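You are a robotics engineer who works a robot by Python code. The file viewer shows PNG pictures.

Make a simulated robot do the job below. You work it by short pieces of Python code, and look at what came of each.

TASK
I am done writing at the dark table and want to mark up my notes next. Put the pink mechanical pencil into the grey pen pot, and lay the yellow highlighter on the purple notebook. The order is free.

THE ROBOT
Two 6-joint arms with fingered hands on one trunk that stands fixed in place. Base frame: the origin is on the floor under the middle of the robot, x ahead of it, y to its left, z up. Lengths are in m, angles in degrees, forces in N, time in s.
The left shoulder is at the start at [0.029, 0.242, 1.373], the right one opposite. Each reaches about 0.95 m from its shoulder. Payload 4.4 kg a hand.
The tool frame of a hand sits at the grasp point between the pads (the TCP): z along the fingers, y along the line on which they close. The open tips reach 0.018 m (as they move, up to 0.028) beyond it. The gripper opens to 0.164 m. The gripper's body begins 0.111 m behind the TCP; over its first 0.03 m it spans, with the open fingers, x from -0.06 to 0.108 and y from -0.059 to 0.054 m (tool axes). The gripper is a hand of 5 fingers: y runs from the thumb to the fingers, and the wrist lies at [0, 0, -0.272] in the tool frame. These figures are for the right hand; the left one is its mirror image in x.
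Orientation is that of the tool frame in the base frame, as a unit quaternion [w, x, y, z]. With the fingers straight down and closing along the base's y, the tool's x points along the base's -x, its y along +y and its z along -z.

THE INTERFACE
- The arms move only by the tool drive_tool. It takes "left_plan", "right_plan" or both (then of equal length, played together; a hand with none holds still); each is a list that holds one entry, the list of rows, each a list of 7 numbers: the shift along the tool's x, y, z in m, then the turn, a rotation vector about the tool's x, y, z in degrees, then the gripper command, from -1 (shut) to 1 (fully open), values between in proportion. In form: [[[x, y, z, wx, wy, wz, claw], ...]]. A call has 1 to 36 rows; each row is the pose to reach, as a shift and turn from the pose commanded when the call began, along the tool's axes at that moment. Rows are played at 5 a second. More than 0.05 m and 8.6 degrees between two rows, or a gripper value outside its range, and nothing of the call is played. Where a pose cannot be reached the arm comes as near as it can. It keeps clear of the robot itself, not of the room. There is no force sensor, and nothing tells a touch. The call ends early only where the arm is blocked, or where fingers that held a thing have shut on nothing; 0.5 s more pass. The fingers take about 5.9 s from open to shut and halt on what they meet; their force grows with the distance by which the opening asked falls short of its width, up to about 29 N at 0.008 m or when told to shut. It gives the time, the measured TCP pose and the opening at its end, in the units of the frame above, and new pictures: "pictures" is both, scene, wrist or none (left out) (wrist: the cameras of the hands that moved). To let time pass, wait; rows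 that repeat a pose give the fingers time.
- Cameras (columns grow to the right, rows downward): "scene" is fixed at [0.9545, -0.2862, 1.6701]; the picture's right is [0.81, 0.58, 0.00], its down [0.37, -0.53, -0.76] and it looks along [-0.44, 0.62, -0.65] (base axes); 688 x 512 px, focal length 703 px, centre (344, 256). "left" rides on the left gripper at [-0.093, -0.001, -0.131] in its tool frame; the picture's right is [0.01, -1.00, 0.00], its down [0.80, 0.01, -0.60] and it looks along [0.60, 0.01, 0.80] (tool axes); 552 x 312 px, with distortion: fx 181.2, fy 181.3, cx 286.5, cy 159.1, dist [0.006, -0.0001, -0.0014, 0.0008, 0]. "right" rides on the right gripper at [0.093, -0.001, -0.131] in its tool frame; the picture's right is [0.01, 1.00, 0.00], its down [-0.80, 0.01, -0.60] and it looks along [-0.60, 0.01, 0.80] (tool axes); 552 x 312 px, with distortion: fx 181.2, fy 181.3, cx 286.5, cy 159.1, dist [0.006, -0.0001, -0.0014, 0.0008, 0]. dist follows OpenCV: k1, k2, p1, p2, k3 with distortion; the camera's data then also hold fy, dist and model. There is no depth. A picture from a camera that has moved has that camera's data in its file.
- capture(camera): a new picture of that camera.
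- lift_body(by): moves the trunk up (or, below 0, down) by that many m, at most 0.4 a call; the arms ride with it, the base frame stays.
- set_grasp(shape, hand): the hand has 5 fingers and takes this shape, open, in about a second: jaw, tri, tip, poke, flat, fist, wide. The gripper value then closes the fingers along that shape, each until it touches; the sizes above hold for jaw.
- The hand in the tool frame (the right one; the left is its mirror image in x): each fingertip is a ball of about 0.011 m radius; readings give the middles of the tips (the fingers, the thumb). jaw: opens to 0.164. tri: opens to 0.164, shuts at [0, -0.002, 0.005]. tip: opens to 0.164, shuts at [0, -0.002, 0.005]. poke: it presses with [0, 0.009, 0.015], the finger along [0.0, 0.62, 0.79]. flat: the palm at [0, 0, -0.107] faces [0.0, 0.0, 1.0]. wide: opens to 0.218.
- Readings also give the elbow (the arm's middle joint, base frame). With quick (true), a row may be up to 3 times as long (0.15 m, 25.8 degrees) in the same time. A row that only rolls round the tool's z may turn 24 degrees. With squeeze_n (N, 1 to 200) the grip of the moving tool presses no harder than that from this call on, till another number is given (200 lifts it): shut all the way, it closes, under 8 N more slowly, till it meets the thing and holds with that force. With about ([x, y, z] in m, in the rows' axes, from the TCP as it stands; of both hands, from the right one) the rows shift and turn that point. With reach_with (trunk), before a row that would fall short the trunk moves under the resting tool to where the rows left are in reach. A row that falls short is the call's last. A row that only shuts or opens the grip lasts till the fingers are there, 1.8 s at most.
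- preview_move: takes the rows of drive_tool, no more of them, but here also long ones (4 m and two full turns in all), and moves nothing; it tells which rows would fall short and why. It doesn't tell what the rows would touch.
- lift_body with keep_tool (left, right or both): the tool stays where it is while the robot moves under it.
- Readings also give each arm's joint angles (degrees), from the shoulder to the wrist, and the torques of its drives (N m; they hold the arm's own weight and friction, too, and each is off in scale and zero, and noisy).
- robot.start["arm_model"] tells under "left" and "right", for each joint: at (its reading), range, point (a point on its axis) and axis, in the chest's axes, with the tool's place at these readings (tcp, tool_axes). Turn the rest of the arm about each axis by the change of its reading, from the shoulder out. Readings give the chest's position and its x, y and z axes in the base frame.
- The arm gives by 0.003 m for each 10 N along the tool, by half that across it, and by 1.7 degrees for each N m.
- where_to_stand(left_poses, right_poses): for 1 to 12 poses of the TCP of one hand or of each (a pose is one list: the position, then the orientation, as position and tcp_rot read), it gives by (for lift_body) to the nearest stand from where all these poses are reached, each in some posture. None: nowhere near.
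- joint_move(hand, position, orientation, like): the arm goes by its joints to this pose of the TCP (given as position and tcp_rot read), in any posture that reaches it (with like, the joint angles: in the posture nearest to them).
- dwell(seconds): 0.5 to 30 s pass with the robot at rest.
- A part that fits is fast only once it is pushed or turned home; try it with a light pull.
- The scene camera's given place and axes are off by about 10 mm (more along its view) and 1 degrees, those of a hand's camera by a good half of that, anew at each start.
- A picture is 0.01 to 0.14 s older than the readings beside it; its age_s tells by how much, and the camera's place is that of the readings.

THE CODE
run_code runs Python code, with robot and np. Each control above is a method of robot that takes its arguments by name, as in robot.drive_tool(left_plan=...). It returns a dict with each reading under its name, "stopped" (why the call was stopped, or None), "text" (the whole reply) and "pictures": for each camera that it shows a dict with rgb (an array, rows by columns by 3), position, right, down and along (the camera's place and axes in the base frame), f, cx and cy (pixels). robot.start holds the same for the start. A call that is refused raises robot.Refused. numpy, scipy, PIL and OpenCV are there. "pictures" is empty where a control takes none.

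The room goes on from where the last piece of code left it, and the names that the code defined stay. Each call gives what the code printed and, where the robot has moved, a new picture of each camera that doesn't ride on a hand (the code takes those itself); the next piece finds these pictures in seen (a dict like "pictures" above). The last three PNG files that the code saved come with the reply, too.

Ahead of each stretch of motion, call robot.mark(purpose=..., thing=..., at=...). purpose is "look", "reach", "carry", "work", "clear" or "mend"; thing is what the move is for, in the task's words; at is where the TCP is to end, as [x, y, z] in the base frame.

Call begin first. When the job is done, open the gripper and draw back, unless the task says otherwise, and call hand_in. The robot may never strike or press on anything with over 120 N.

Request:
begin()

```text
The code runs in /workdir/runs/start0.
time_s: 0.0
left_position: [0.429, 0.4985, 1.1512]
left_tcp_rot: [-0.002, -0.001, 1.0, -0.001]
left_opening: 0.164
left_shape: jaw
left_fingertips: [[-0.0428, 0.0925, 0.0066], [-0.0136, 0.0925, 0.0061], [0.0144, 0.0933, 0.0057], [0.0436, 0.0928, 0.0061], [0.0, -0.097, 0.0035]]
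left_joint angles: [21.8, 74.8, 0.0, 103.6, -98.7, 113.2, -68.9]
left_joint torques: [13.94, 18.54, -0.42, 1.36, -0.16, 0.07, 0.07]
left_elbow: [0.1271, 0.5773, 1.3043]
right_position: [0.6617, -0.2408, 0.9598]
right_tcp_rot: [-0.001, -0.001, 1.0, -0.001]
right_opening: 0.1639
right_shape: jaw
right_fingertips: [[0.0432, 0.0936, 0.0076], [0.0132, 0.093, 0.0075], [-0.0142, 0.0937, 0.0073], [-0.0433, 0.0925, 0.0075], [-0.0001, -0.0965, 0.0042]]
right_joint angles: [51.5, 13.4, 0.0, 54.4, 15.3, -104.1, -83.0]
right_joint torques: [36.48, 6.89, 0.35, 10.79, 0.35, -0.07, -0.34]
right_elbow: [0.3329, -0.2768, 1.1857]
trunk travel left (down, up): [-0.623, 0.118]
chest position: [0.0097, 0.0035, 1.3706]
chest axes: [[1.0, 0.0, -0.0095], [0.0, 1.0, -0.0024], [0.0095, 0.0024, 1.0]]
at 0 s; pictures: scene
```

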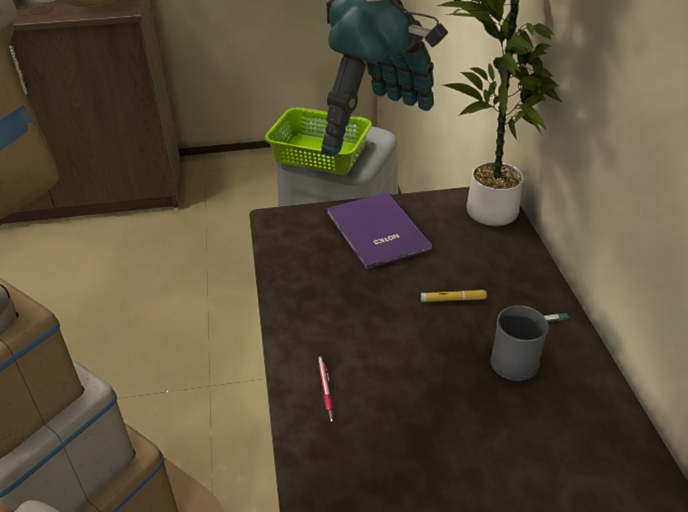

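```python
from PIL import Image
import json
s=robot.start
print({k:(v if k not in('pictures','text') else None) for k,v in s.items()})
P={}
for c in ['scene','left','right']:
    r=robot.capture(camera=c)
    p=r['pictures'][c]; P[c]=p
    print(c,{k:v for k,v in p.items() if k!='rgb'})
    im=Image.fromarray(p['rgb']); im.resize((im.width*2,im.height*2),Image.LANCZOS).save(c+'.png')
```

```text
{'stopped': None, 'text': None, 'time_s': 0.0, 'left_position': [0.429, 0.4985, 1.1512], 'left_tcp_rot': [-0.002, -0.001, 1.0, -0.001], 'left_opening': 0.164, 'left_shape': 'jaw', 'left_fingertips': [[-0.0428, 0.0925, 0.0066], [-0.0136, 0.0925, 0.0061], [0.0144, 0.0933, 0.0057], [0.0436, 0.0928, 0.0061], [0.0, -0.097, 0.0035]], 'left_joint angles': [21.8, 74.8, 0.0, 103.6, -98.7, 113.2, -68.9], 'left_joint torques': [13.94, 18.54, -0.42, 1.36, -0.16, 0.07, 0.07], 'left_elbow': [0.1271, 0.5773, 1.3043], 'right_position': [0.6617, -0.2408, 0.9598], 'right_tcp_rot': [-0.001, -0.001, 1.0, -0.001], 'right_opening': 0.1639, 'right_shape': 'jaw', 'right_fingertips': [[0.0432, 0.0936, 0.0076], [0.0132, 0.093, 0.0075], [-0.0142, 0.0937, 0.0073], [-0.0433, 0.0925, 0.0075], [-0.0001, -0.0965, 0.0042]], 'right_joint angles': [51.5, 13.4, 0.0, 54.4, 15.3, -104.1, -83.0], 'right_joint torques': [36.48, 6.89, 0.35, 10.79, 0.35, -0.07, -0.34], 'right_elbow': [0.3329, -0.2768, 1.1857], 'trunk travel left (down, up)': [-0.623, 0.118], 'chest position': [0.0097, 0.0035, 1.3706], 'chest axes': [[1.0, 0.0, -0.0095], [0.0, 1.0, -0.0024], [0.0095, 0.0024, 1.0]], 'pictures': None, 'arm_model': {'left': {'at': [21.83, 74.78, 0.0, 103.64, -98.68, 113.19, -68.9], 'range': [[-66.0, 170.0], [-23.0, 147.0], [0.0, 0.0], [2.0, 144.0], [-164.0, 164.0], [-115.0, 115.0], [-172.0, 172.0]], 'point': [[0.011, 0.1671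, 0.0015], [0.0189, 0.2386, 0.0032], [0.0402, 0.3398, -0.0203], [0.1185, 0.5725, -0.0642], [0.2203, 0.5656, -0.0261], [0.4095, 0.4918, 0.0634], [0.4102, 0.4919, 0.0084]], 'axis': [[0.002, -0.9546, -0.2979], [0.926, -0.1108, 0.361], [0.0, 0.0, 0.0], [0.3199, -0.2782, -0.9057], [-0.8525, 0.3326, -0.4033], [0.3605, 0.9327, 0.0073], [-0.0122, -0.0031, 0.9999]], 'slides': [False, False, False, False, False, False, False], 'tcp': [0.4128, 0.4926, -0.2086], 'tool_axes': [[-0.9999, 0.0006, -0.0122], [0.0006, 1.0, 0.0031], [0.0122, 0.0031, -0.9999]]}, 'right': {'at': [51.52, 13.37, 0.0, 54.4, 15.28, -104.09, -83.01], 'range': [[-66.0, 170.0], [-23.0, 147.0], [0.0, 0.0], [2.0, 144.0], [-164.0, 164.0], [-115.0, 115.0], [-172.0, 172.0]], 'point': [[0.011, -0.1738, 0.0007], [0.0276, -0.2434, 0.0083], [0.1109, -0.2559, -0.0562], [0.3243, -0.2782, -0.1835], [0.433, -0.2729, -0.1853], [0.6459, -0.2468, -0.1281], [0.6467, -0.2466, -0.1831]], 'axis': [[-0.0019, -0.9561, 0.2932], [-0.6174, -0.2295, -0.7524], [0.0, 0.0, 0.0], [0.0505, -0.9661, 0.2532], [0.959, 0.1177, 0.2579], [0.1222, -0.9925, -0.0014], [0.0146, 0.0032, -0.9999]], 'slides': [False, False, False, False, False, False, False], 'tcp': [0.6499, -0.2459, -0.4], 'tool_axes': [[-0.9999, -0.0006, -0.0146], [-0.0006, 1.0, 0.0032], [0.0146, 0.0032, -0.9999]]}}}
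scene {'position': array([ 0.9545, -0.2862,  1.6701]), 'right': array([0.8146, 0.5801, 0.    ]), 'down': array([ 0.3746, -0.5261, -0.7635]), 'along': array([-0.4429,  0.6219, -0.6458]), 'f': 703.4, 'cx': 344.0, 'cy': 256.0, 'age_s': 0.035}
left {'position': array([0.5211, 0.4979, 1.2822]), 'right': array([-1.340e-02, -9.999e-01,  5.000e-04]), 'down': array([-0.7986,  0.011 ,  0.6018]), 'along': array([-0.6017,  0.0077, -0.7986]), 'f': 181.2, 'cx': 286.5, 'cy': 159.1, 'fy': 181.3, 'dist': array([ 0.006 , -0.0001, -0.0014,  0.0008,  0.    ]), 'model': 'radial', 'age_s': 0.035}
right {'position': array([ 0.5678, -0.2422,  1.0913]), 'right': array([-0.012 ,  0.9999, -0.0025]), 'down': array([0.8012, 0.0111, 0.5983]), 'along': array([ 0.5982,  0.0052, -0.8013]), 'f': 181.2, 'cx': 286.5, 'cy': 159.1, 'fy': 181.3, 'dist': array([ 0.006 , -0.0001, -0.0014,  0.0008,  0.    ]), 'model': 'radial', 'age_s': 0.025}
at 0 s; pictures: scene.png, left.png, right.png
```

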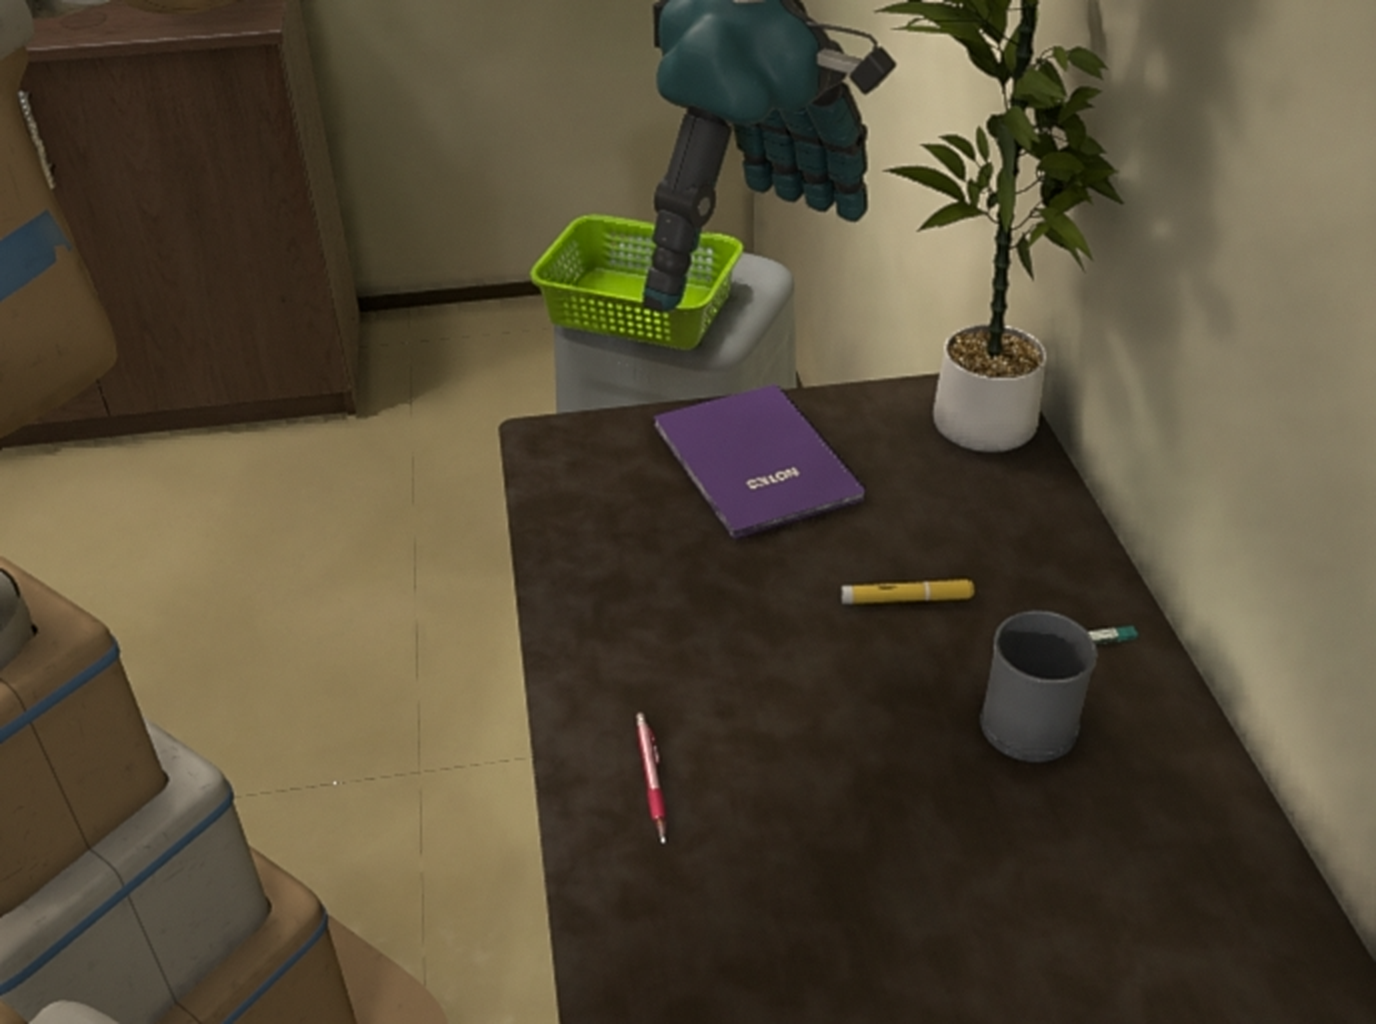

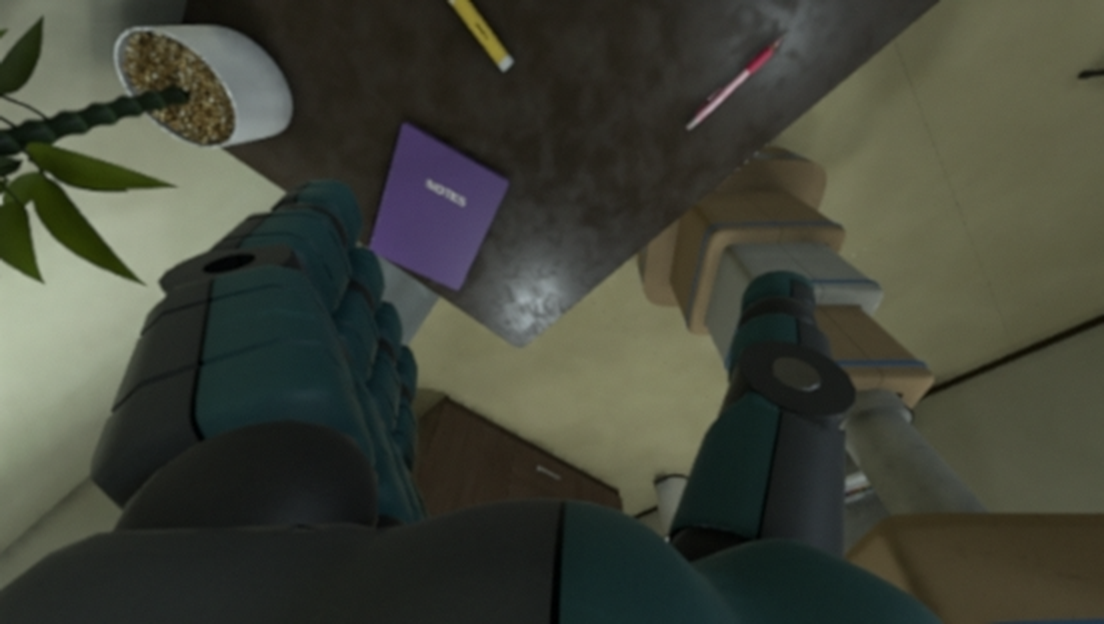

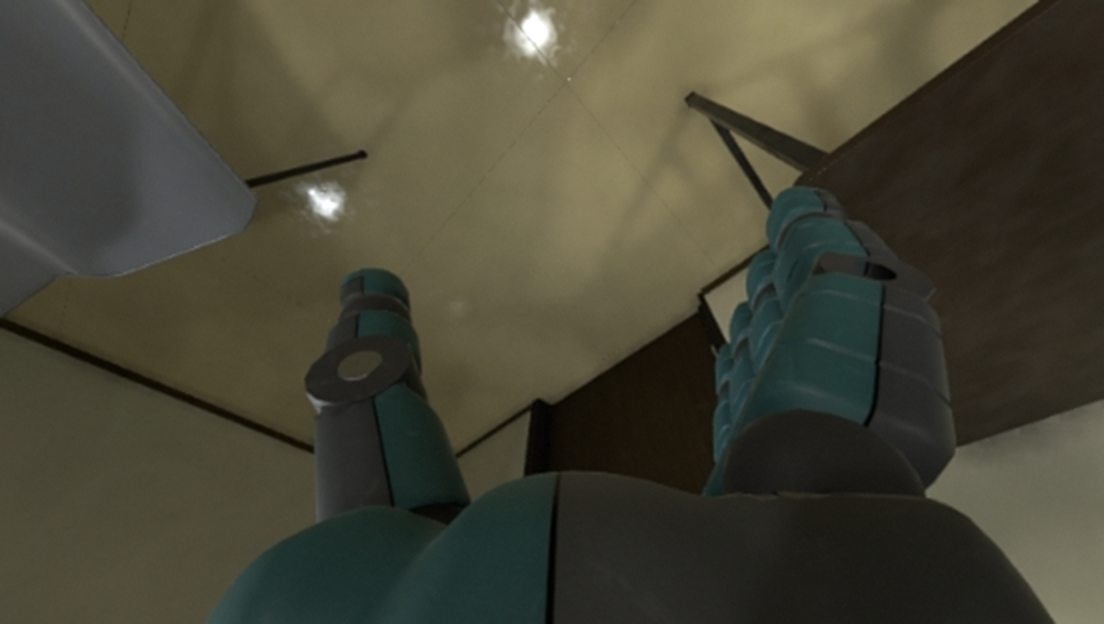

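```python
import cv2
from PIL import ImageDraw
from scipy.spatial.transform import Rotation as Rot
def ray(p,uv):
    u,v=uv
    if 'dist' in p:
        K=np.array([[p['f'],0,p['cx']],[0,p['fy'],p['cy']],[0,0,1]])
        x,y=cv2.undistortPoints(np.array([[[u,v]]],float),K,np.array(p['dist'],float))[0,0]
    else:
        x,y=(u-p['cx'])/p['f'],(v-p['cy'])/p['f']
    d=p['along']+x*p['right']+y*p['down']
    return np.array(p['position']),d/np.linalg.norm(d)
def proj(p,X):
    d=np.array(X)-p['position']
    c=np.array([d@p['right'],d@p['down'],d@p['along']])
    K=np.array([[p['f'],0,p['cx']],[0,p.get('fy',p['f']),p['cy']],[0,0,1]])
    return cv2.projectPoints(c.reshape(1,1,3),np.zeros(3),np.zeros(3),K,np.array(p.get('dist',np.zeros(5)),float))[0][0,0]
def tri(*obs):
    A=np.zeros((3,3));b=np.zeros(3)
    for p,uv in obs:
        o,d=ray(p,uv);M=np.eye(3)-np.outer(d,d);A+=M;b+=M@o
    X=np.linalg.solve(A,b)
    return X,[np.linalg.norm(np.cross(X-ray(p,uv)[0],ray(p,uv)[1])) for p,uv in obs]
def onz(p,uv,z):
    o,d=ray(p,uv);return o+d*(z-o[2])/d[2]
def crop(p,box,k,name,step=10):
    im=Image.fromarray(p['rgb']).crop(box);im=im.resize((im.width*k,im.height*k),Image.BICUBIC)
    d=ImageDraw.Draw(im)
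    for u in range((box[0]//step+1)*step,box[2],step):
        x=(u-box[0]+.5)*k;d.line([x,0,x,6],fill='white');d.text((x+2,6),str(u),fill='white')
    for v in range((box[1]//step+1)*step,box[3],step):
        y=(v-box[1]+.5)*k;d.line([0,y,6,y],fill='white');d.text((8,y-4),str(v),fill='white')
    im.save(name)
np.set_printoptions(precision=4,suppress=True)
h=lambda u,v:((u+.5)/2-.5,(v+.5)/2-.5)
S,L=P['scene'],P['left']
for n,a,b in [('pen end',(640,713),(688,128)),('pen tip',(664,843),(783,37)),('hl white',(842,595),(509,67)),('nb',(863,490),(404,123)),('nb',(734,531),(509,182)),('nb',(655,416),(458,290)),('nb',(776,386),(369,247)),('table',(500,422),(522,347))]:
    print(n,tri((S,h(*a)),(L,h(*b))))
crop(S,(290,335,380,435),10,'a.png');crop(S,(400,270,590,390),7,'b.png');crop(L,(170,0,420,180),5,'c.png')
```

```text
pen end (array([0.439 , 0.3527, 0.7531]), [np.float64(0.007727200551178491), np.float64(0.007727200551178452)])
pen tip (array([0.5316, 0.2583, 0.7453]), [np.float64(0.00938582938147174), np.float64(0.009385829381471656)])
hl white (array([0.5068, 0.5791, 0.7527]), [np.float64(0.0076620909546907595), np.float64(0.007662090954690583)])
nb (array([0.449 , 0.7196, 0.7592]), [np.float64(0.006564638975456223), np.float64(0.0065646389754559584)])
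nb (array([0.3753, 0.593 , 0.7588]), [np.float64(0.007113044198422733), np.float64(0.00711304419842268)])
nb (array([0.2029, 0.6968, 0.7661]), [np.float64(0.006683231324485859), np.float64(0.006683231324485866)])
nb (array([0.2792, 0.8216, 0.7628]), [np.float64(0.005531141413996707), np.float64(0.005531141413996582)])
table (array([0.0634, 0.6034, 0.7547]), [np.float64(0.005237707256100817), np.float64(0.005237707256100999)])
at 0 s; pictures: a.png, b.png, c.png
```

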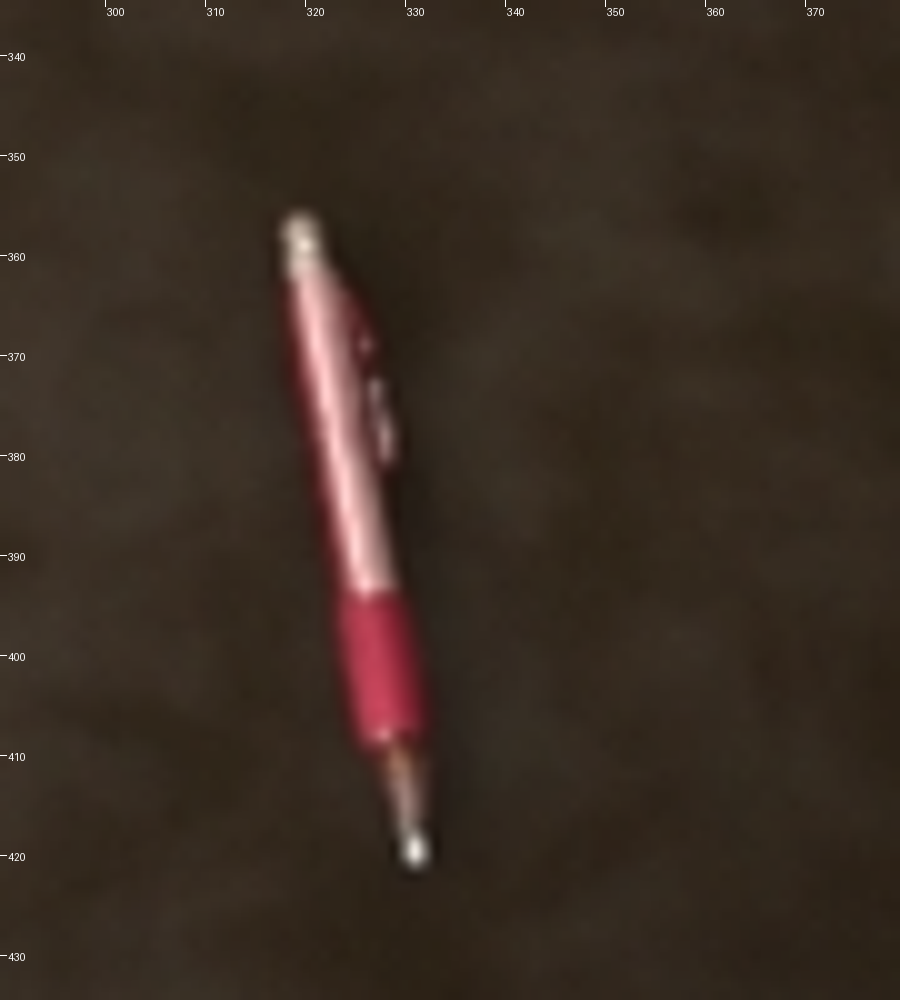

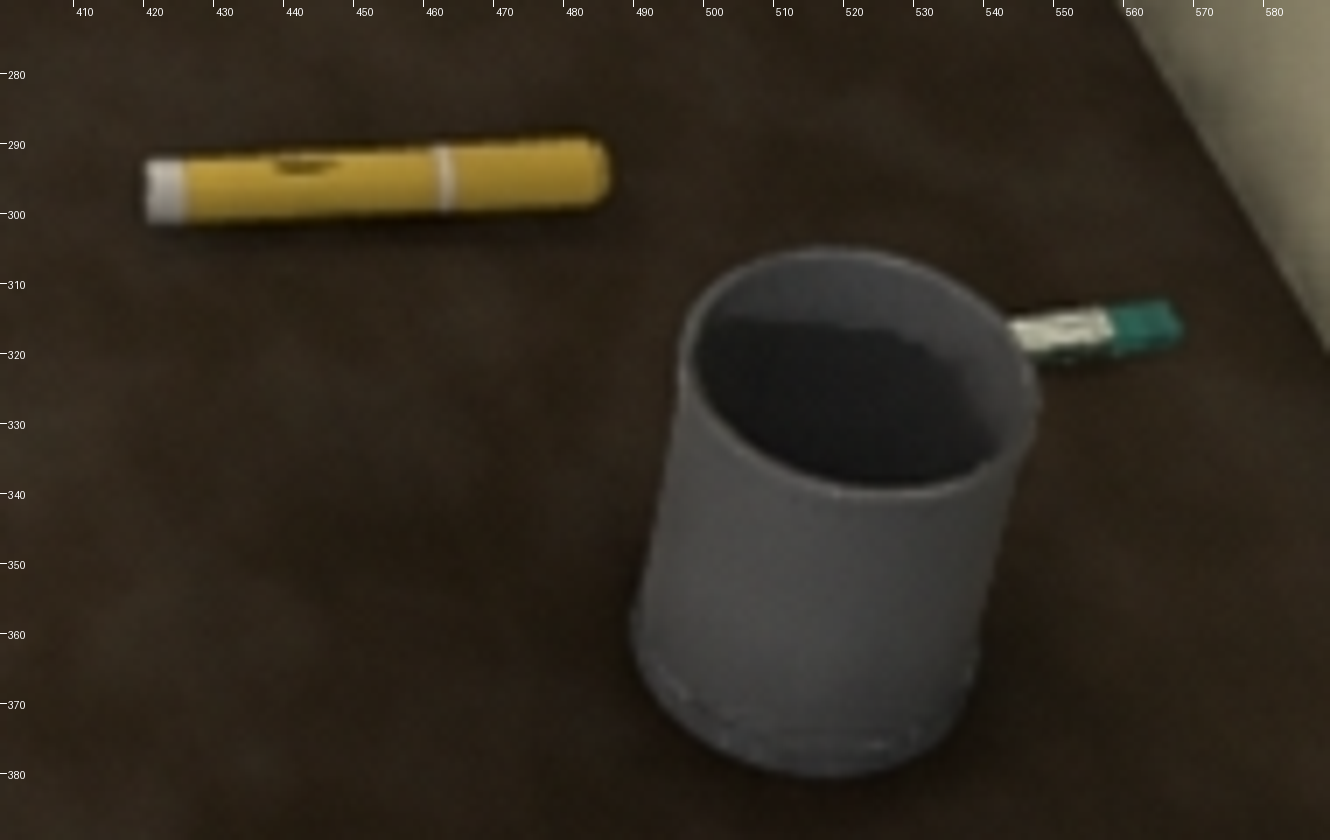

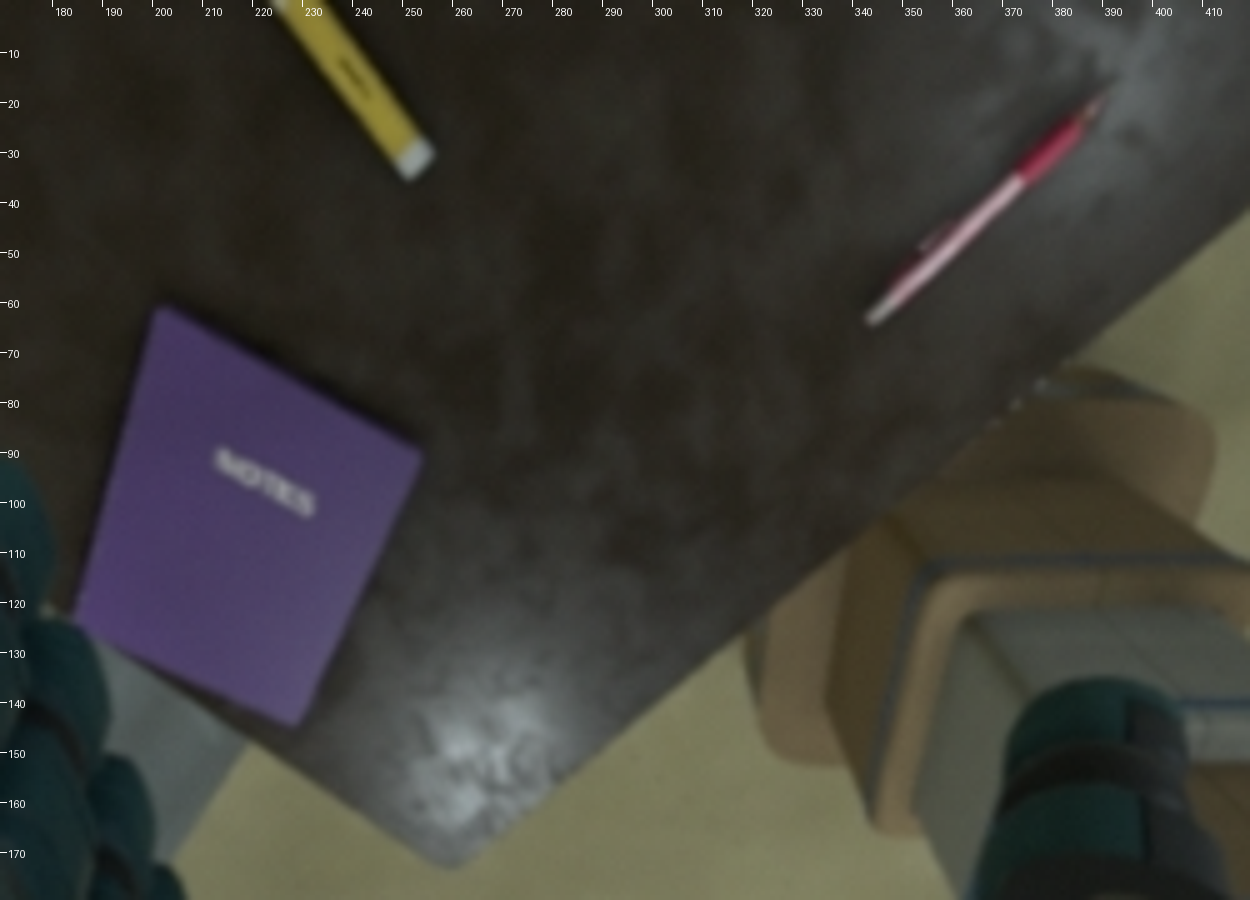

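```python
from scipy.optimize import least_squares
print('leaf',tri((S,h(888,168)),(L,h(177,186))), tri((S,h(918,227)),(L,h(146,283))),tri((S,h(888,168)),(L,h(146,283))),tri((S,h(918,227)),(L,h(177,186))))
print('stem',tri((S,h(995,353)),(L,h(186,95))))
print('hl',onz(S,(420.5,297),.757),onz(S,(486.5,294),.757))
for H in (.09,.1,.11):
    print(H,'rim c',onz(S,(522.3,322.5),.748+H),[onz(S,q,.748+H) for q in[(496.5,320),(548,326)]])
print('base',[onz(S,q,.748) for q in[(489.5,360),(539.5,364),(517,380.5)]])
def Rdown(yaw): return Rot.from_euler('z',yaw,degrees=True)*Rot.from_matrix(np.diag([-1,1,-1.]))
def Q(R): x,y,z,w=R.as_quat(); return [float(w),float(x),float(y),float(z)]
def RQ(q): return Rot.from_quat([q[1],q[2],q[3],q[0]])
def Rside(yaw,p=90): return Rdown(yaw)*Rot.from_euler('y',-p,degrees=True)
print(Rside(0).as_matrix())
poses={'hl':[.555,.62,.768]+Q(Rdown(38)),'hlup':[.555,.62,.88]+Q(Rdown(38)),'nb':[.33,.705,.78]+Q(Rdown(0)),'pen':[.5,.29,.766]+Q(Rdown(-45)),'pot':[.73,.52,.88]+Q(Rside(15)),'potup':[.73,.52,.98]+Q(Rside(15))}
for k,v in poses.items(): print(k,robot.where_to_stand(left_poses=[v])['text'])
print(robot.where_to_stand(left_poses=list(poses.values()))['text'])
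```

```text
leaf (array([0.4879, 0.6326, 1.1608]), [np.float64(0.004304293334869138), np.float64(0.004304293334869074)]) (array([0.2078, 1.2663, 0.7349]), [np.float64(0.0176644677693332), np.float64(0.017664467769333107)]) (array([0.3945, 0.81  , 1.0613]), [np.float64(0.008076856199237191), np.float64(0.00807685619923713)]) (array([0.4527, 0.7698, 1.0353]), [np.float64(0.00685087055321267), np.float64(0.006850870553212765)])
stem (array([0.4871, 0.9207, 0.8273]), [np.float64(0.008435239637546397), np.float64(0.008435239637546478)])
hl [0.5147 0.5793 0.757 ] [0.6121 0.6587 0.757 ]
0.09 rim c [0.7216 0.5473 0.838 ] [array([0.6844, 0.5279, 0.838 ]), array([0.7592, 0.5643, 0.838 ])]
0.1 rim c [0.7244 0.5373 0.848 ] [array([0.6876, 0.5181, 0.848 ]), array([0.7616, 0.5541, 0.848 ])]
0.11 rim c [0.7272 0.5273 0.858 ] [array([0.6909, 0.5083, 0.858 ]), array([0.7639, 0.5439, 0.858 ])]
base [array([0.6883, 0.521 , 0.748 ]), array([0.7624, 0.5626, 0.748 ]), array([0.7464, 0.5066, 0.748 ])]
[[-0.  0.  1.]
 [ 0.  1.  0.]
 [-1.  0. -0.]]
hl by: -0.5
hlup by: -0.2
nb by: -0.2
pen by: -0.1
pot by: -0.3
potup by: -0.2
by: None
at 0 s; pictures: scene
```

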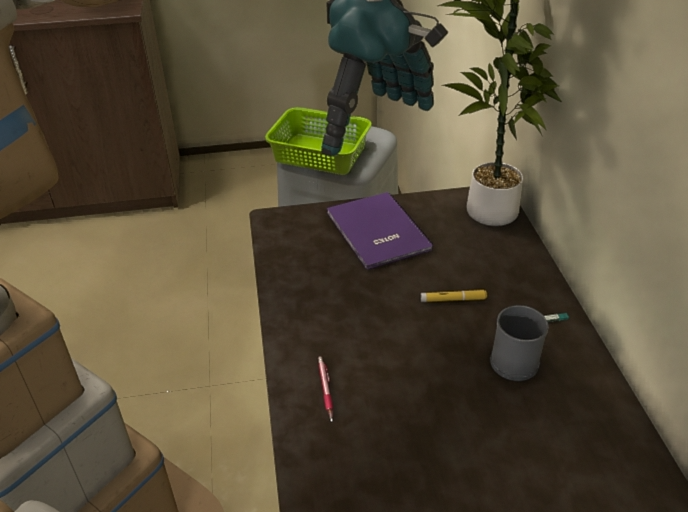

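```python
AM=robot.start['arm_model']['left']
at=np.array(AM['at']);PT=np.array(AM['point']);AX=np.array(AM['axis']);RG=np.array(AM['range'])
J=[0,1,3,4,5,6]
def fk(q,cp,cA):
    R=np.eye(3);t=np.zeros(3);pts=[]
    for i in range(7):
        pts.append(R@PT[i]+t)
        if i==2: continue
        Ri=Rot.from_rotvec(AX[i]/np.linalg.norm(AX[i])*np.radians(q[i]-at[i])).as_matrix()
        t=t+R@(PT[i]-Ri@PT[i]);R=R@Ri
    C=np.array(cA).T
    return C@(R@np.array(AM['tcp'])+t)+cp, Rot.from_matrix(C@R@np.array(AM['tool_axes']).T), np.array(pts)@C.T+cp
def ik(p,R,cp,cA=np.eye(3),q0=None):
    q0=at.copy() if q0 is None else np.array(q0,float)
    def f(x):
        q=np.zeros(7);q[J]=x;a,b,_=fk(q,cp,cA)
        return np.r_[a-p,0.3*(b*R.inv()).as_rotvec()]
    r=least_squares(f,np.clip(q0[J],RG[J,0]+.01,RG[J,1]-.01),bounds=(RG[J,0],RG[J,1]))
    q=np.zeros(7);q[J]=r.x
    return q,np.linalg.norm(r.fun),fk(q,cp,cA)[2]
cp0=np.array(s['chest position'])
print(fk(at,cp0,s['chest axes'])[0])
for dz in(-.1,-.15,-.2,-.25,-.3):
    print(dz)
    for k,v in poses.items():
        q,e,pts=ik(np.array(v[:3]),RQ(v[3:]),cp0+[0,0,dz])
        print('  ',k,q.round(0),round(e,4),'elbow',pts[3].round(2))
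cur_p=np.array(s['left_position']);cur_R=RQ(s['left_tcp_rot'])
def row(p,R,g,p0=None,R0=None):
    p0=cur_p if p0 is None else p0;R0=cur_R if R0 is None else R0
    return [float(x) for x in np.r_[R0.inv().apply(np.array(p)-p0),(R0.inv()*R).as_rotvec(degrees=True),g]]
print(robot.preview_move(left_plan=[[row([.555,.62,.88],Rdown(38),0),row([.555,.62,.768],Rdown(38),0)]])['text'])
```

```text
[0.4205 0.4956 1.1569]
-0.1
   hl [  51.   42.    0.   10. -147.   74.  -85.] 0.0021 elbow [0.31 0.44 1.16]
   hlup [  42.   49.    0.   43. -141.   96.  -74.] 0.0 elbow [0.26 0.48 1.14]
   nb [  -2.   65.    0.   68. -112.   79. -111.] 0.0 elbow [0.04 0.56 1.12]
   pen [  20.   14.    0.   89. -164.  108. -129.] 0.0039 elbow [0.18 0.32 0.96]
   pot [  17.   25.    0.   58. -128.  -14. -115.] 0.0 elbow [0.16 0.39 0.98]
   potup [  16.   36.    0.   71. -164.    2.  -70.] 0.046 elbow [0.15 0.45 1.01]
-0.15
   hl [  43.   45.    0.   32. -144.   87.  -78.] 0.0 elbow [0.27 0.46 1.08]
   hlup [  43.   52.    0.   47. -139.  102.  -72.] 0.0 elbow [0.26 0.49 1.11]
   nb [  -5.   72.    0.   73. -106.   81. -108.] 0.0 elbow [0.03 0.58 1.11]
   pen [  22.   16.    0.   94. -162.  115. -127.] 0.0042 elbow [0.19 0.33 0.92]
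   pot [  15.   28.    0.   69.  -86.  -10. -156.] 0.0 elbow [0.15 0.4  0.93]
   potup [  16.   41.    0.   79. -164.   11.  -66.] 0.0484 elbow [0.14 0.47 0.98]
-0.2
   hl [  42.   48.    0.   41. -141.   95.  -75.] 0.0 elbow [0.26 0.48 1.04]
   hlup [  46.   54.    0.   49. -138.  107.  -71.] 0.0 elbow [0.26 0.49 1.08]
   nb [  -8.   80.    0.   77.  -98.   81. -105.] 0.0 elbow [0.03 0.59 1.11]
   pen [  23.   21.    0.   98. -154.  115. -123.] 0.0348 elbow [0.2  0.36 0.88]
   pot [  16.   36.    0.   71. -164.    2.  -70.] 0.046 elbow [0.15 0.45 0.91]
   potup [  17.   45.    0.   86. -164.   19.  -61.] 0.0473 elbow [0.15 0.49 0.95]
-0.25
   hl [  43.   51.    0.   46. -140.  101.  -73.] 0.0 elbow [0.26 0.49 1.  ]
   hlup [  50.   56.    0.   50. -139.  112.  -71.] 0.0 elbow [0.27 0.5  1.05]
   nb [ -11.   88.    0.   79.  -90.   80. -104.] 0.0 elbow [0.03 0.6  1.11]
   pen [  23.   28.    0.  103. -142.  115. -118.] 0.0593 elbow [0.2  0.4  0.85]
   pot [  16.   41.    0.   79. -164.   11.  -66.] 0.0484 elbow [0.14 0.47 0.88]
   potup [  18.   49.    0.   91. -164.   27.  -57.] 0.0426 elbow [0.15 0.5  0.92]
-0.3
   hl [  45.   53.    0.   49. -139.  106.  -72.] 0.0 elbow [0.26 0.49 0.97]
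   hlup [  56.   57.    0.   46. -141.  115.  -74.] 0.007 elbow [0.28 0.49 1.03]
   nb [ -16.   99.    0.   80.  -78.   77. -105.] 0.0 elbow [0.03 0.59 1.12]
   pen [  24.   37.    0.  108. -128.  115. -110.] 0.0756 elbow [0.19 0.44 0.83]
   pot [  17.   45.    0.   86. -164.   19.  -61.] 0.0473 elbow [0.15 0.49 0.85]
   potup [  21.   53.    0.   95. -164.   34.  -54.] 0.0348 elbow [0.16 0.52 0.89]
left hand would fall short: row 2 (row 2: the arm is stretched; short by 0.09 m and 0.0 degrees; the last pose is in reach with the trunk moved by -0.1 m; with reach_with the robot looks for a place from which the rows are in reach)
left fingertips at the last pose, as now bent (base frame): [[0.529, 0.718, 0.765], [0.506, 0.7, 0.765], [0.484, 0.683, 0.765], [0.461, 0.665, 0.765], [0.612, 0.542, 0.768]]
at 0 s; pictures: scene
```

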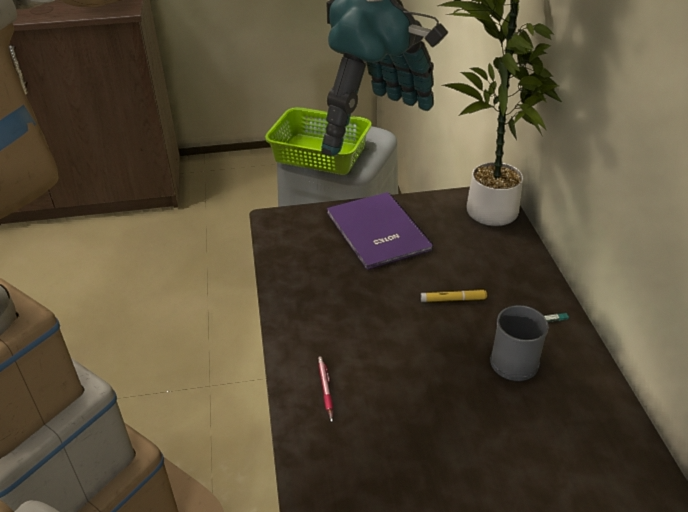

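```python
def Rg(yaw,tilt=-6): return Rdown(yaw)*Rot.from_euler('x',tilt,degrees=True)
cpm=cp0+(np.array(s['left_position'])-fk(at,cp0,s['chest axes'])[0])
cA=s['chest axes']
T={'hl':([.56,.62,.768],Rg(39),None),'nb':([.33,.705,.78],Rg(60),None),'nb150':([.33,.705,.78],Rg(150),None),
'penB':([.465,.328,.766],Rg(135),[20,20,0,80,-150,100,50]),'penBup':([.465,.328,.85],Rg(135),[20,20,0,80,-150,100,50]),
'penA':([.5,.29,.766],Rg(-45),[20,20,0,80,-150,100,-130])}
for y in(-15,0,15):
    T['pot%d'%y]=([.745,.537,.88],Rside(y,72),[20,30,0,60,-130,30,-110]);T['potup%d'%y]=([.765,.537,.98],Rside(y,72),[20,30,0,60,-130,30,-110])
for dz in(0,-.05,-.1,-.13,-.15):
    print(dz)
    for k,(p,R,q0) in T.items():
        q,e,pts=ik(np.array(p),R,cpm+[0,0,dz],cA,q0)
        print('  ',k,q.round(0),round(e,4),'elbow',pts[3].round(2))
```

```text
0
   hl [  46.   36.    0.   10. -154.   64.  -79.] 0.0308 elbow [0.31 0.42 1.21]
   nb [   6.   53.    0.   54. -130.   77.  -56.] 0.0 elbow [0.09 0.53 1.16]
   nb150 [  10.   54.    0.   42. -120.   77.   23.] 0.0 elbow [0.11 0.53 1.17]
   penB [  15.   17.    0.   78. -158.   97.   46.] 0.0 elbow [0.16 0.34 1.05]
   penBup [  16.   21.    0.   90. -153.  110.   52.] 0.0 elbow [0.16 0.37 1.06]
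   penA [  15.   14.    0.   81. -164.   91. -133.] 0.0383 elbow [0.16 0.32 1.04]
   pot-15 [  25.   37.    0.   41.  -73.   31. -172.] 0.047 elbow [0.21 0.44 1.13]
   potup-15 [  30.   41.    0.   40.  -70.   36. -172.] 0.0088 elbow [0.23 0.46 1.16]
   pot0 [  23.   32.    0.   44.  -71.   16. -172.] 0.0173 elbow [0.2  0.42 1.11]
   potup0 [  23.   37.    0.   56.  -99.   18. -138.] 0.0 elbow [0.2  0.45 1.12]
   pot15 [  23.   26.    0.   45.  -70.   -2. -172.] 0.0016 elbow [0.2  0.39 1.09]
   potup15 [  22.   33.    0.   63. -164.   17.  -73.] 0.013 elbow [0.19 0.42 1.1 ]
-0.05
   hl [  49.   39.    0.   10. -154.   70.  -80.] 0.0134 elbow [0.32 0.42 1.18]
   nb [   2.   58.    0.   63. -125.   82.  -51.] 0.0 elbow [0.07 0.55 1.13]
   nb150 [   5.   59.    0.   54. -115.   82.   29.] 0.0 elbow [0.09 0.55 1.14]
   penB [  16.   19.    0.   86. -156.  105.   49.] 0.0 elbow [0.16 0.36 1.  ]
   penBup [  18.   24.    0.   96. -148.  115.   56.] 0.0058 elbow [0.17 0.38 1.02]
   penA [  16.   14.    0.   89. -164.  100. -131.] 0.0327 elbow [0.16 0.33 0.99]
   pot-15 [  26.   39.    0.   43.  -70.   34. -172.] 0.0243 elbow [0.21 0.45 1.09]
   potup-15 [  29.   44.    0.   47.  -74.   37. -163.] 0.0 elbow [0.22 0.47 1.11]
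   pot0 [  22.   35.    0.   50.  -78.   16. -162.] 0.0 elbow [0.19 0.44 1.06]
   potup0 [  22.   40.    0.   65. -116.   21. -117.] 0.0 elbow [0.19 0.46 1.08]
   pot15 [  20.   30.    0.   58. -164.   10.  -75.] 0.013 elbow [0.18 0.41 1.04]
   potup15 [  22.   36.    0.   71. -164.   25.  -70.] 0.0127 elbow [0.19 0.44 1.06]
-0.1
   hl [  49.   41.    0.   18. -154.   79.  -78.] 0.0 elbow [0.31 0.43 1.13]
   nb [  -0.   64.    0.   70. -119.   85.  -48.] 0.0 elbow [0.06 0.56 1.11]
   nb150 [   2.   65.    0.   61. -109.   85.   34.] 0.0 elbow [0.07 0.57 1.12]
   penB [  17.   22.    0.   92. -152.  112.   53.] 0.0 elbow [0.17 0.37 0.96]
   penBup [  18.   31.    0.  101. -138.  115.   61.] 0.0294 elbow [0.17 0.42 0.99]
   penA [  17.   15.    0.   96. -164.  108. -128.] 0.0255 elbow [0.17 0.33 0.95]
   pot-15 [  26.   42.    0.   45.  -68.   36. -172.] 0.0028 elbow [0.21 0.47 1.05]
   potup-15 [  28.   47.    0.   56.  -81.   37. -151.] 0.0 elbow [0.21 0.49 1.08]
   pot0 [  19.   38.    0.   62. -104.   18. -132.] 0.0 elbow [0.17 0.45 1.01]
   potup0 [  22.   44.    0.   71. -124.   26. -105.] 0.0 elbow [0.18 0.48 1.05]
   pot15 [  19.   34.    0.   68. -164.   19.  -71.] 0.0152 elbow [0.17 0.43 1.  ]
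   potup15 [  22.   39.    0.   78. -164.   33.  -67.] 0.0098 elbow [0.19 0.46 1.03]
-0.13
   hl [  45.   43.    0.   31. -152.   87.  -75.] 0.0 elbow [0.29 0.45 1.09]
   nb [  -2.   68.    0.   73. -115.   87.  -46.] 0.0 elbow [0.05 0.57 1.1 ]
   nb150 [   0.   69.    0.   65. -106.   86.   36.] 0.0 elbow [0.06 0.58 1.11]
   penB [  18.   24.    0.   96. -149.  115.   55.] 0.0036 elbow [0.17 0.38 0.94]
   penBup [  18.   35.    0.  104. -131.  115.   65.] 0.0398 elbow [0.17 0.44 0.97]
   penA [  19.   15.    0.   99. -164.  112. -127.] 0.0206 elbow [0.18 0.33 0.92]
   pot-15 [  25.   44.    0.   50.  -71.   36. -165.] 0.0 elbow [0.2  0.48 1.02]
   potup-15 [  28.   50.    0.   59.  -84.   38. -144.] 0.0 elbow [0.2  0.5  1.05]
   pot0 [  18.   40.    0.   67. -114.   20. -119.] 0.0 elbow [0.17 0.46 0.99]
   potup0 [  23.   46.    0.   74. -127.   29.  -99.] 0.0 elbow [0.18 0.49 1.03]
   pot15 [  18.   36.    0.   73. -164.   23.  -69.] 0.015 elbow [0.17 0.44 0.97]
   potup15 [  23.   41.    0.   81. -164.   37.  -65.] 0.0069 elbow [0.19 0.46 1.  ]
-0.15
   hl [  44.   44.    0.   36. -151.   91.  -74.] 0.0 elbow [0.28 0.46 1.07]
   nb [  -2.   71.    0.   75. -112.   87.  -44.] 0.0 elbow [0.05 0.58 1.1 ]
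   nb150 [  -1.   72.    0.   67. -103.   87.   38.] 0.0 elbow [0.06 0.58 1.1 ]
   penB [  18.   26.    0.   98. -145.  115.   57.] 0.0141 elbow [0.17 0.39 0.92]
   penBup [  18.   39.    0.  107. -126.  115.   67.] 0.0453 elbow [0.17 0.46 0.97]
   penA [  20.   16.    0.  101. -164.  115. -126.] 0.0173 elbow [0.18 0.33 0.91]
   pot-15 [  24.   45.    0.   54.  -75.   35. -160.] 0.0 elbow [0.19 0.48 1.01]
   potup-15 [  28.   51.    0.   62.  -86.   38. -140.] 0.0 elbow [0.2  0.5  1.04]
   pot0 [  18.   42.    0.   70. -119.   21. -112.] 0.0 elbow [0.17 0.47 0.98]
   potup0 [  23.   48.    0.   76. -128.   31.  -97.] 0.0 elbow [0.18 0.5  1.01]
   pot15 [  18.   37.    0.   76. -164.   26.  -68.] 0.0144 elbow [0.17 0.45 0.96]
   potup15 [  24.   42.    0.   83. -164.   39.  -64.] 0.0046 elbow [0.2  0.47 0.99]
at 0 s; pictures: none, as the robot has not moved
```

```python
from scipy.spatial.transform import Slerp
LOG=[]
def upd(r,show=True):
    global cur_p,cur_R,last
    last=r;LOG.append(r)
    cur_p=np.array(r['left_position']);cur_R=RQ(r['left_tcp_rot'])
    if show:
        print('stopped',r['stopped'],'t',r['time_s'])
        for k in['left_position','left_tcp_rot','left_opening','left_fingertips','left_joint angles','left_joint torques','chest position']: print(' ',k,r.get(k))
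        print('  tips base',(cur_R.apply(r['left_fingertips'])+cur_p).round(4).tolist())
robot.mark(purpose='reach',thing='pink mechanical pencil',at=[0.462,0.331,0.767])
upd(robot.set_grasp(shape='tri',hand='left'))
p0=cur_p.copy();p1=np.array([.462,.331,.85])
rows=[]
for t in np.linspace(0,1,11)[1:]:
    p=p0+(p1-p0)*t;R=Rg(135*t,-6*t)
    q,e,_=ik(p,R,cpm,cA,[20,50,0,90,-130,100,-69+120*t]);print(round(t,1),q.round(0),round(e,4))
    rows.append(row(p,R,1))
print(robot.preview_move(left_plan=[rows])['text'])
```

```text
stopped None t 0.9
  left_position [0.4271, 0.497, 1.1521]
  left_tcp_rot [-0.003, 0.0, 1.0, -0.001]
  left_opening 0.164
  left_fingertips [[-0.0428, 0.0925, 0.0066], [-0.0136, 0.0925, 0.0061], [0.0144, 0.0933, 0.0057], [0.0436, 0.0928, 0.0061], [0.0, -0.097, 0.0035]]
  left_joint angles [21.9, 74.6, 0.0, 103.7, -98.7, 113.4, -68.8]
  left_joint torques [13.77, 18.77, -0.55, 1.22, -0.19, 0.04, 0.0]
  chest position [0.0097, 0.0034, 1.3706]
  tips base [[0.4699, 0.5895, 1.1451], [0.4407, 0.5895, 1.1457], [0.4127, 0.5903, 1.1463], [0.3835, 0.5898, 1.1461], [0.4271, 0.4, 1.1488]]
0.1 [  21.   69.    0.  106. -104.  115.  -54.] 0.0
0.2 [  19.   64.    0.  108. -109.  115.  -40.] 0.0049
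0.3 [  18.   59.    0.  109. -114.  115.  -27.] 0.0111
0.4 [  16.   53.    0.  108. -120.  115.  -15.] 0.0171
0.5 [  15.   47.    0.  107. -126.  115.   -4.] 0.0213
0.6 [  15.   41.    0.  104. -133.  115.    7.] 0.0221
0.7 [  16.   35.    0.  101. -139.  115.   17.] 0.0183
0.8 [  16.   29.    0.   98. -146.  115.   28.] 0.009
0.9 [  17.   25.    0.   94. -150.  114.   40.] 0.0
1.0 [  16.   22.    0.   91. -153.  110.   52.] 0.0
left hand would fall short: row 3, 4, 5, 6, 7, 8 (row 3: joint 5 at its end (1 is at the shoulder); short by 0.035 m and 14.0 degrees; another posture of the arm reaches the last pose; with reach_with the robot looks for a place from which the rows are in reach)
left fingertips at the last pose, as now bent (base frame): [[0.365, 0.296, 0.855], [0.385, 0.275, 0.855], [0.405, 0.255, 0.855], [0.426, 0.235, 0.855], [0.529, 0.399, 0.839]]
at 1 s; pictures: scene
```

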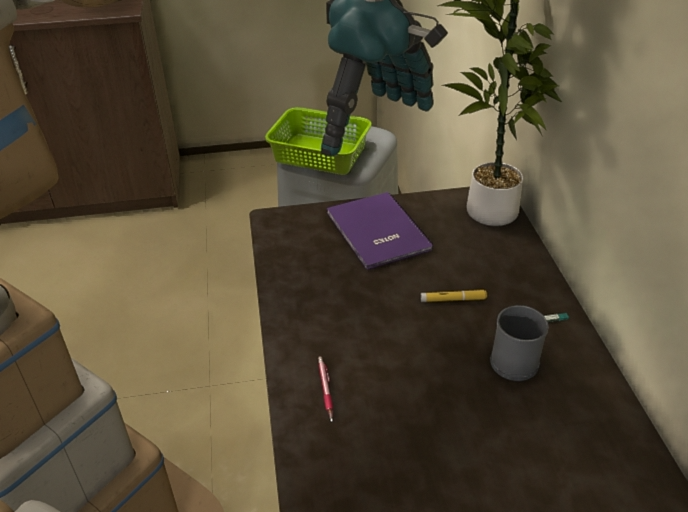

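```python
G=lambda o: float(np.clip(o/0.164*2-1,-1,1))
cmd_p=(np.array(s['left_position'])+cur_p)/2; cmd_R=Rot.concatenate([RQ(s['left_tcp_rot']),cur_R]).mean()
def ease(n,a=0.3):
    t=(np.arange(n)+.5)/n; v=np.minimum(1,np.minimum(t,1-t)/a); return np.cumsum(v)/v.sum()
def mkrows(f,g,vp=.04,vr=8.,nmin=3,a=.25):
    for n in range(nmin,80):
        ts=ease(n,a);ps=[f(0.)]+[f(float(min(t,1))) for t in ts]
        if all(np.linalg.norm(b[0]-a_[0])<=vp and np.degrees((a_[1].inv()*b[1]).magnitude())<=vr for a_,b in zip(ps,ps[1:])): break
    return [row(p,R,g(t) if callable(g) else g,cmd_p,cmd_R) for (p,R),t in zip(ps[1:],ts)],ps[-1]
VIEWS=[(dict(L),np.array(s['left_position']),RQ(s['left_tcp_rot']),dict(S),s)]
def play(rows,end,pics='both',**kw):
    global cmd_p,cmd_R
    r=robot.drive_tool(left_plan=[rows],pictures=pics,**kw);upd(r)
    cmd_p,cmd_R=np.array(end[0]),end[1]
    print('  err',(cur_p-cmd_p).round(4),(cur_R*cmd_R.inv()).as_rotvec(degrees=True).round(2))
    if pics=='both': VIEWS.append((r['pictures']['left'],cur_p.copy(),cur_R,r['pictures']['scene'],r))
    if r['stopped']: print(r['text'])
    return r
def line(p1,R1):
    p0,R0=cmd_p.copy(),cmd_R;p1=np.array(p1);w=(R0.inv()*R1).as_rotvec()
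    return lambda t:(p0+(p1-p0)*t,R0*Rot.from_rotvec(w*t))
def save(p,name,k=2):
    im=Image.fromarray(p['rgb']); im.resize((im.width*k,im.height*k),Image.LANCZOS).save(name)
p0=cmd_p.copy();p1=np.array([.462,.331,.84]);R00=cmd_R
def f1(t):
    lean=Rot.from_rotvec(np.radians(8)*np.sin(np.pi*t)*np.array([0,-1,0.]))
    e=Rot.from_rotvec((R00*Rdown(0).inv()).as_rotvec()*(1-t))
    return p0+(p1-p0)*t+np.array([.04,0,0])*np.sin(np.pi*t), e*lean*Rg(135*t,-6*t)
rows,end=mkrows(f1,G(.05));print(len(rows));txt=robot.preview_move(left_plan=[rows])['text'];print(txt)
if 'fall short' not in txt or 'no row' in txt:
    rows,end=mkrows(lambda t:f1(.58*t),G(.09));r=play(rows,end)
    save(VIEWS[-1][0],'a.png')
```

```text
23
every row is in reach
left fingertips at the last pose, as now bent (base frame): [[0.363, 0.295, 0.845], [0.384, 0.274, 0.846], [0.404, 0.255, 0.846], [0.424, 0.234, 0.846], [0.528, 0.398, 0.829]]
stopped None t 4.9
  left_position [0.4826, 0.3999, 0.9731]
  left_tcp_rot [0.034, -0.631, 0.775, -0.02]
  left_opening 0.0896
  left_fingertips [[-0.0425, 0.0557, 0.008], [-0.0142, 0.0569, 0.0074], [0.0145, 0.0557, 0.0071], [0.0439, 0.056, 0.0072], [-0.0004, -0.0591, 0.0043]]
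  left_joint angles [18.2, 37.9, 0.0, 103.4, -139.8, 112.9, 2.3]
  left_joint torques [15.7, 12.6, -0.45, 5.57, -0.11, -0.03, 0.0]
  chest position [0.0097, 0.0026, 1.37]
  tips base [[0.4374, 0.4529, 0.9622], [0.4305, 0.4255, 0.9619], [0.4258, 0.3971, 0.9615], [0.4196, 0.3684, 0.9606], [0.5407, 0.3883, 0.9732]]
  err [-0.0039 -0.0011  0.0022] [ 0.03 -0.25 -0.07]
at 5 s; pictures: scene, a.png
```

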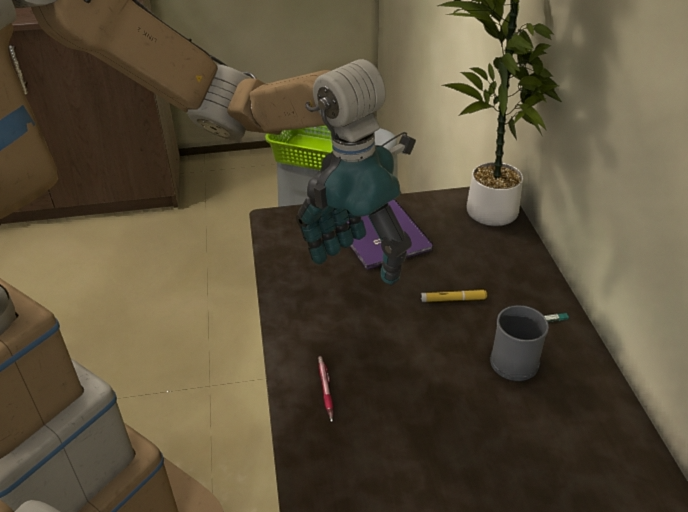

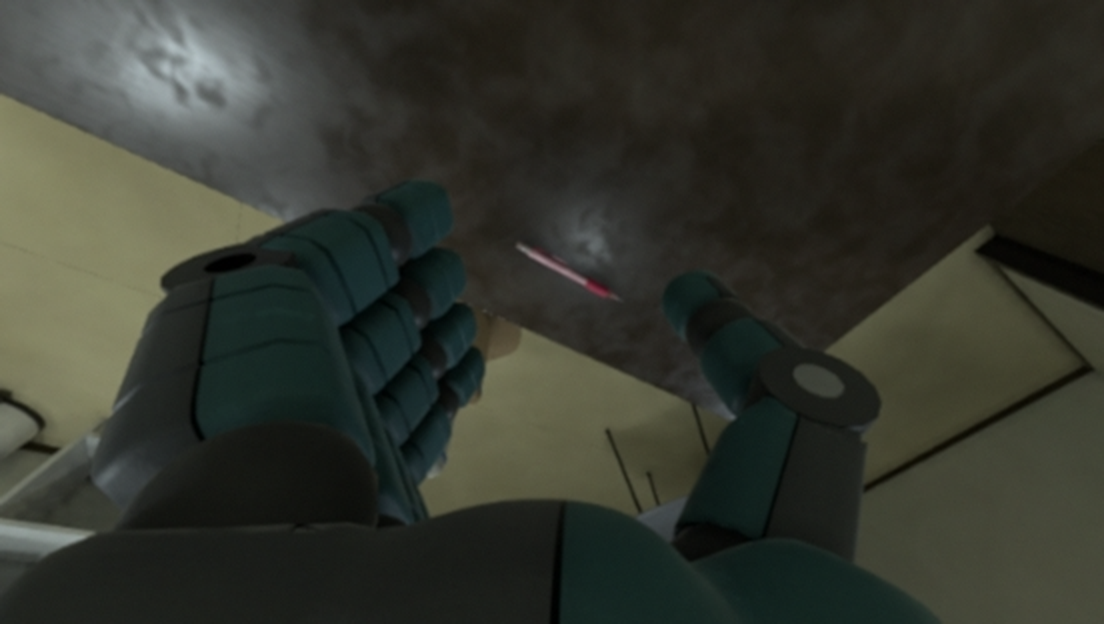

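```python
c=robot.capture(camera='left');print(c.keys());print(c['pictures']['left']['position'],VIEWS[-1][0]['position'])
L1=VIEWS[-1][0]
print(tri((L,(343,64)),(L1,h(516,245))),tri((L,(391,17.5)),(L1,h(622,300))))
rows,end=mkrows(lambda t:f1(.58+.42*t),G(.045));r=play(rows,end)
save(VIEWS[-1][0],'a.png')
```

```text
dict_keys(['stopped', 'text', 'taken', 'pictures'])
[0.4946 0.4886 1.1055] [0.4946 0.4886 1.1055]
(array([0.4373, 0.3628, 0.7945]), [np.float64(0.0008745239731919979), np.float64(0.0008745239731919238)]) (array([0.5238, 0.2733, 0.7865]), [np.float64(0.0005328672114753836), np.float64(0.0005328672114753208)])
stopped None t 7.3
  left_position [0.4604, 0.3315, 0.8412]
  left_tcp_rot [0.051, 0.922, -0.384, -0.02]
  left_opening 0.0456
  left_fingertips [[-0.043, 0.0326, 0.0063], [-0.0142, 0.0329, 0.0063], [0.0139, 0.0322, 0.0061], [0.0431, 0.0324, 0.0066], [0.0005, -0.0359, 0.0027]]
  left_joint angles [15.6, 21.5, 0.0, 89.6, -153.1, 108.0, 50.7]
  left_joint torques [15.22, 8.57, -0.4, 7.21, 0.33, 0.15, -0.04]
  chest position [0.0101, 0.0017, 1.3711]
  tips base [[0.4066, 0.3387, 0.8384], [0.4267, 0.3181, 0.8385], [0.447, 0.2986, 0.8387], [0.4674, 0.2777, 0.8383], [0.4859, 0.3561, 0.8346]]
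  err [-0.0016  0.0005  0.0012] [-0.29  0.1  -0.22]
at 7 s; pictures: scene, a.png
```

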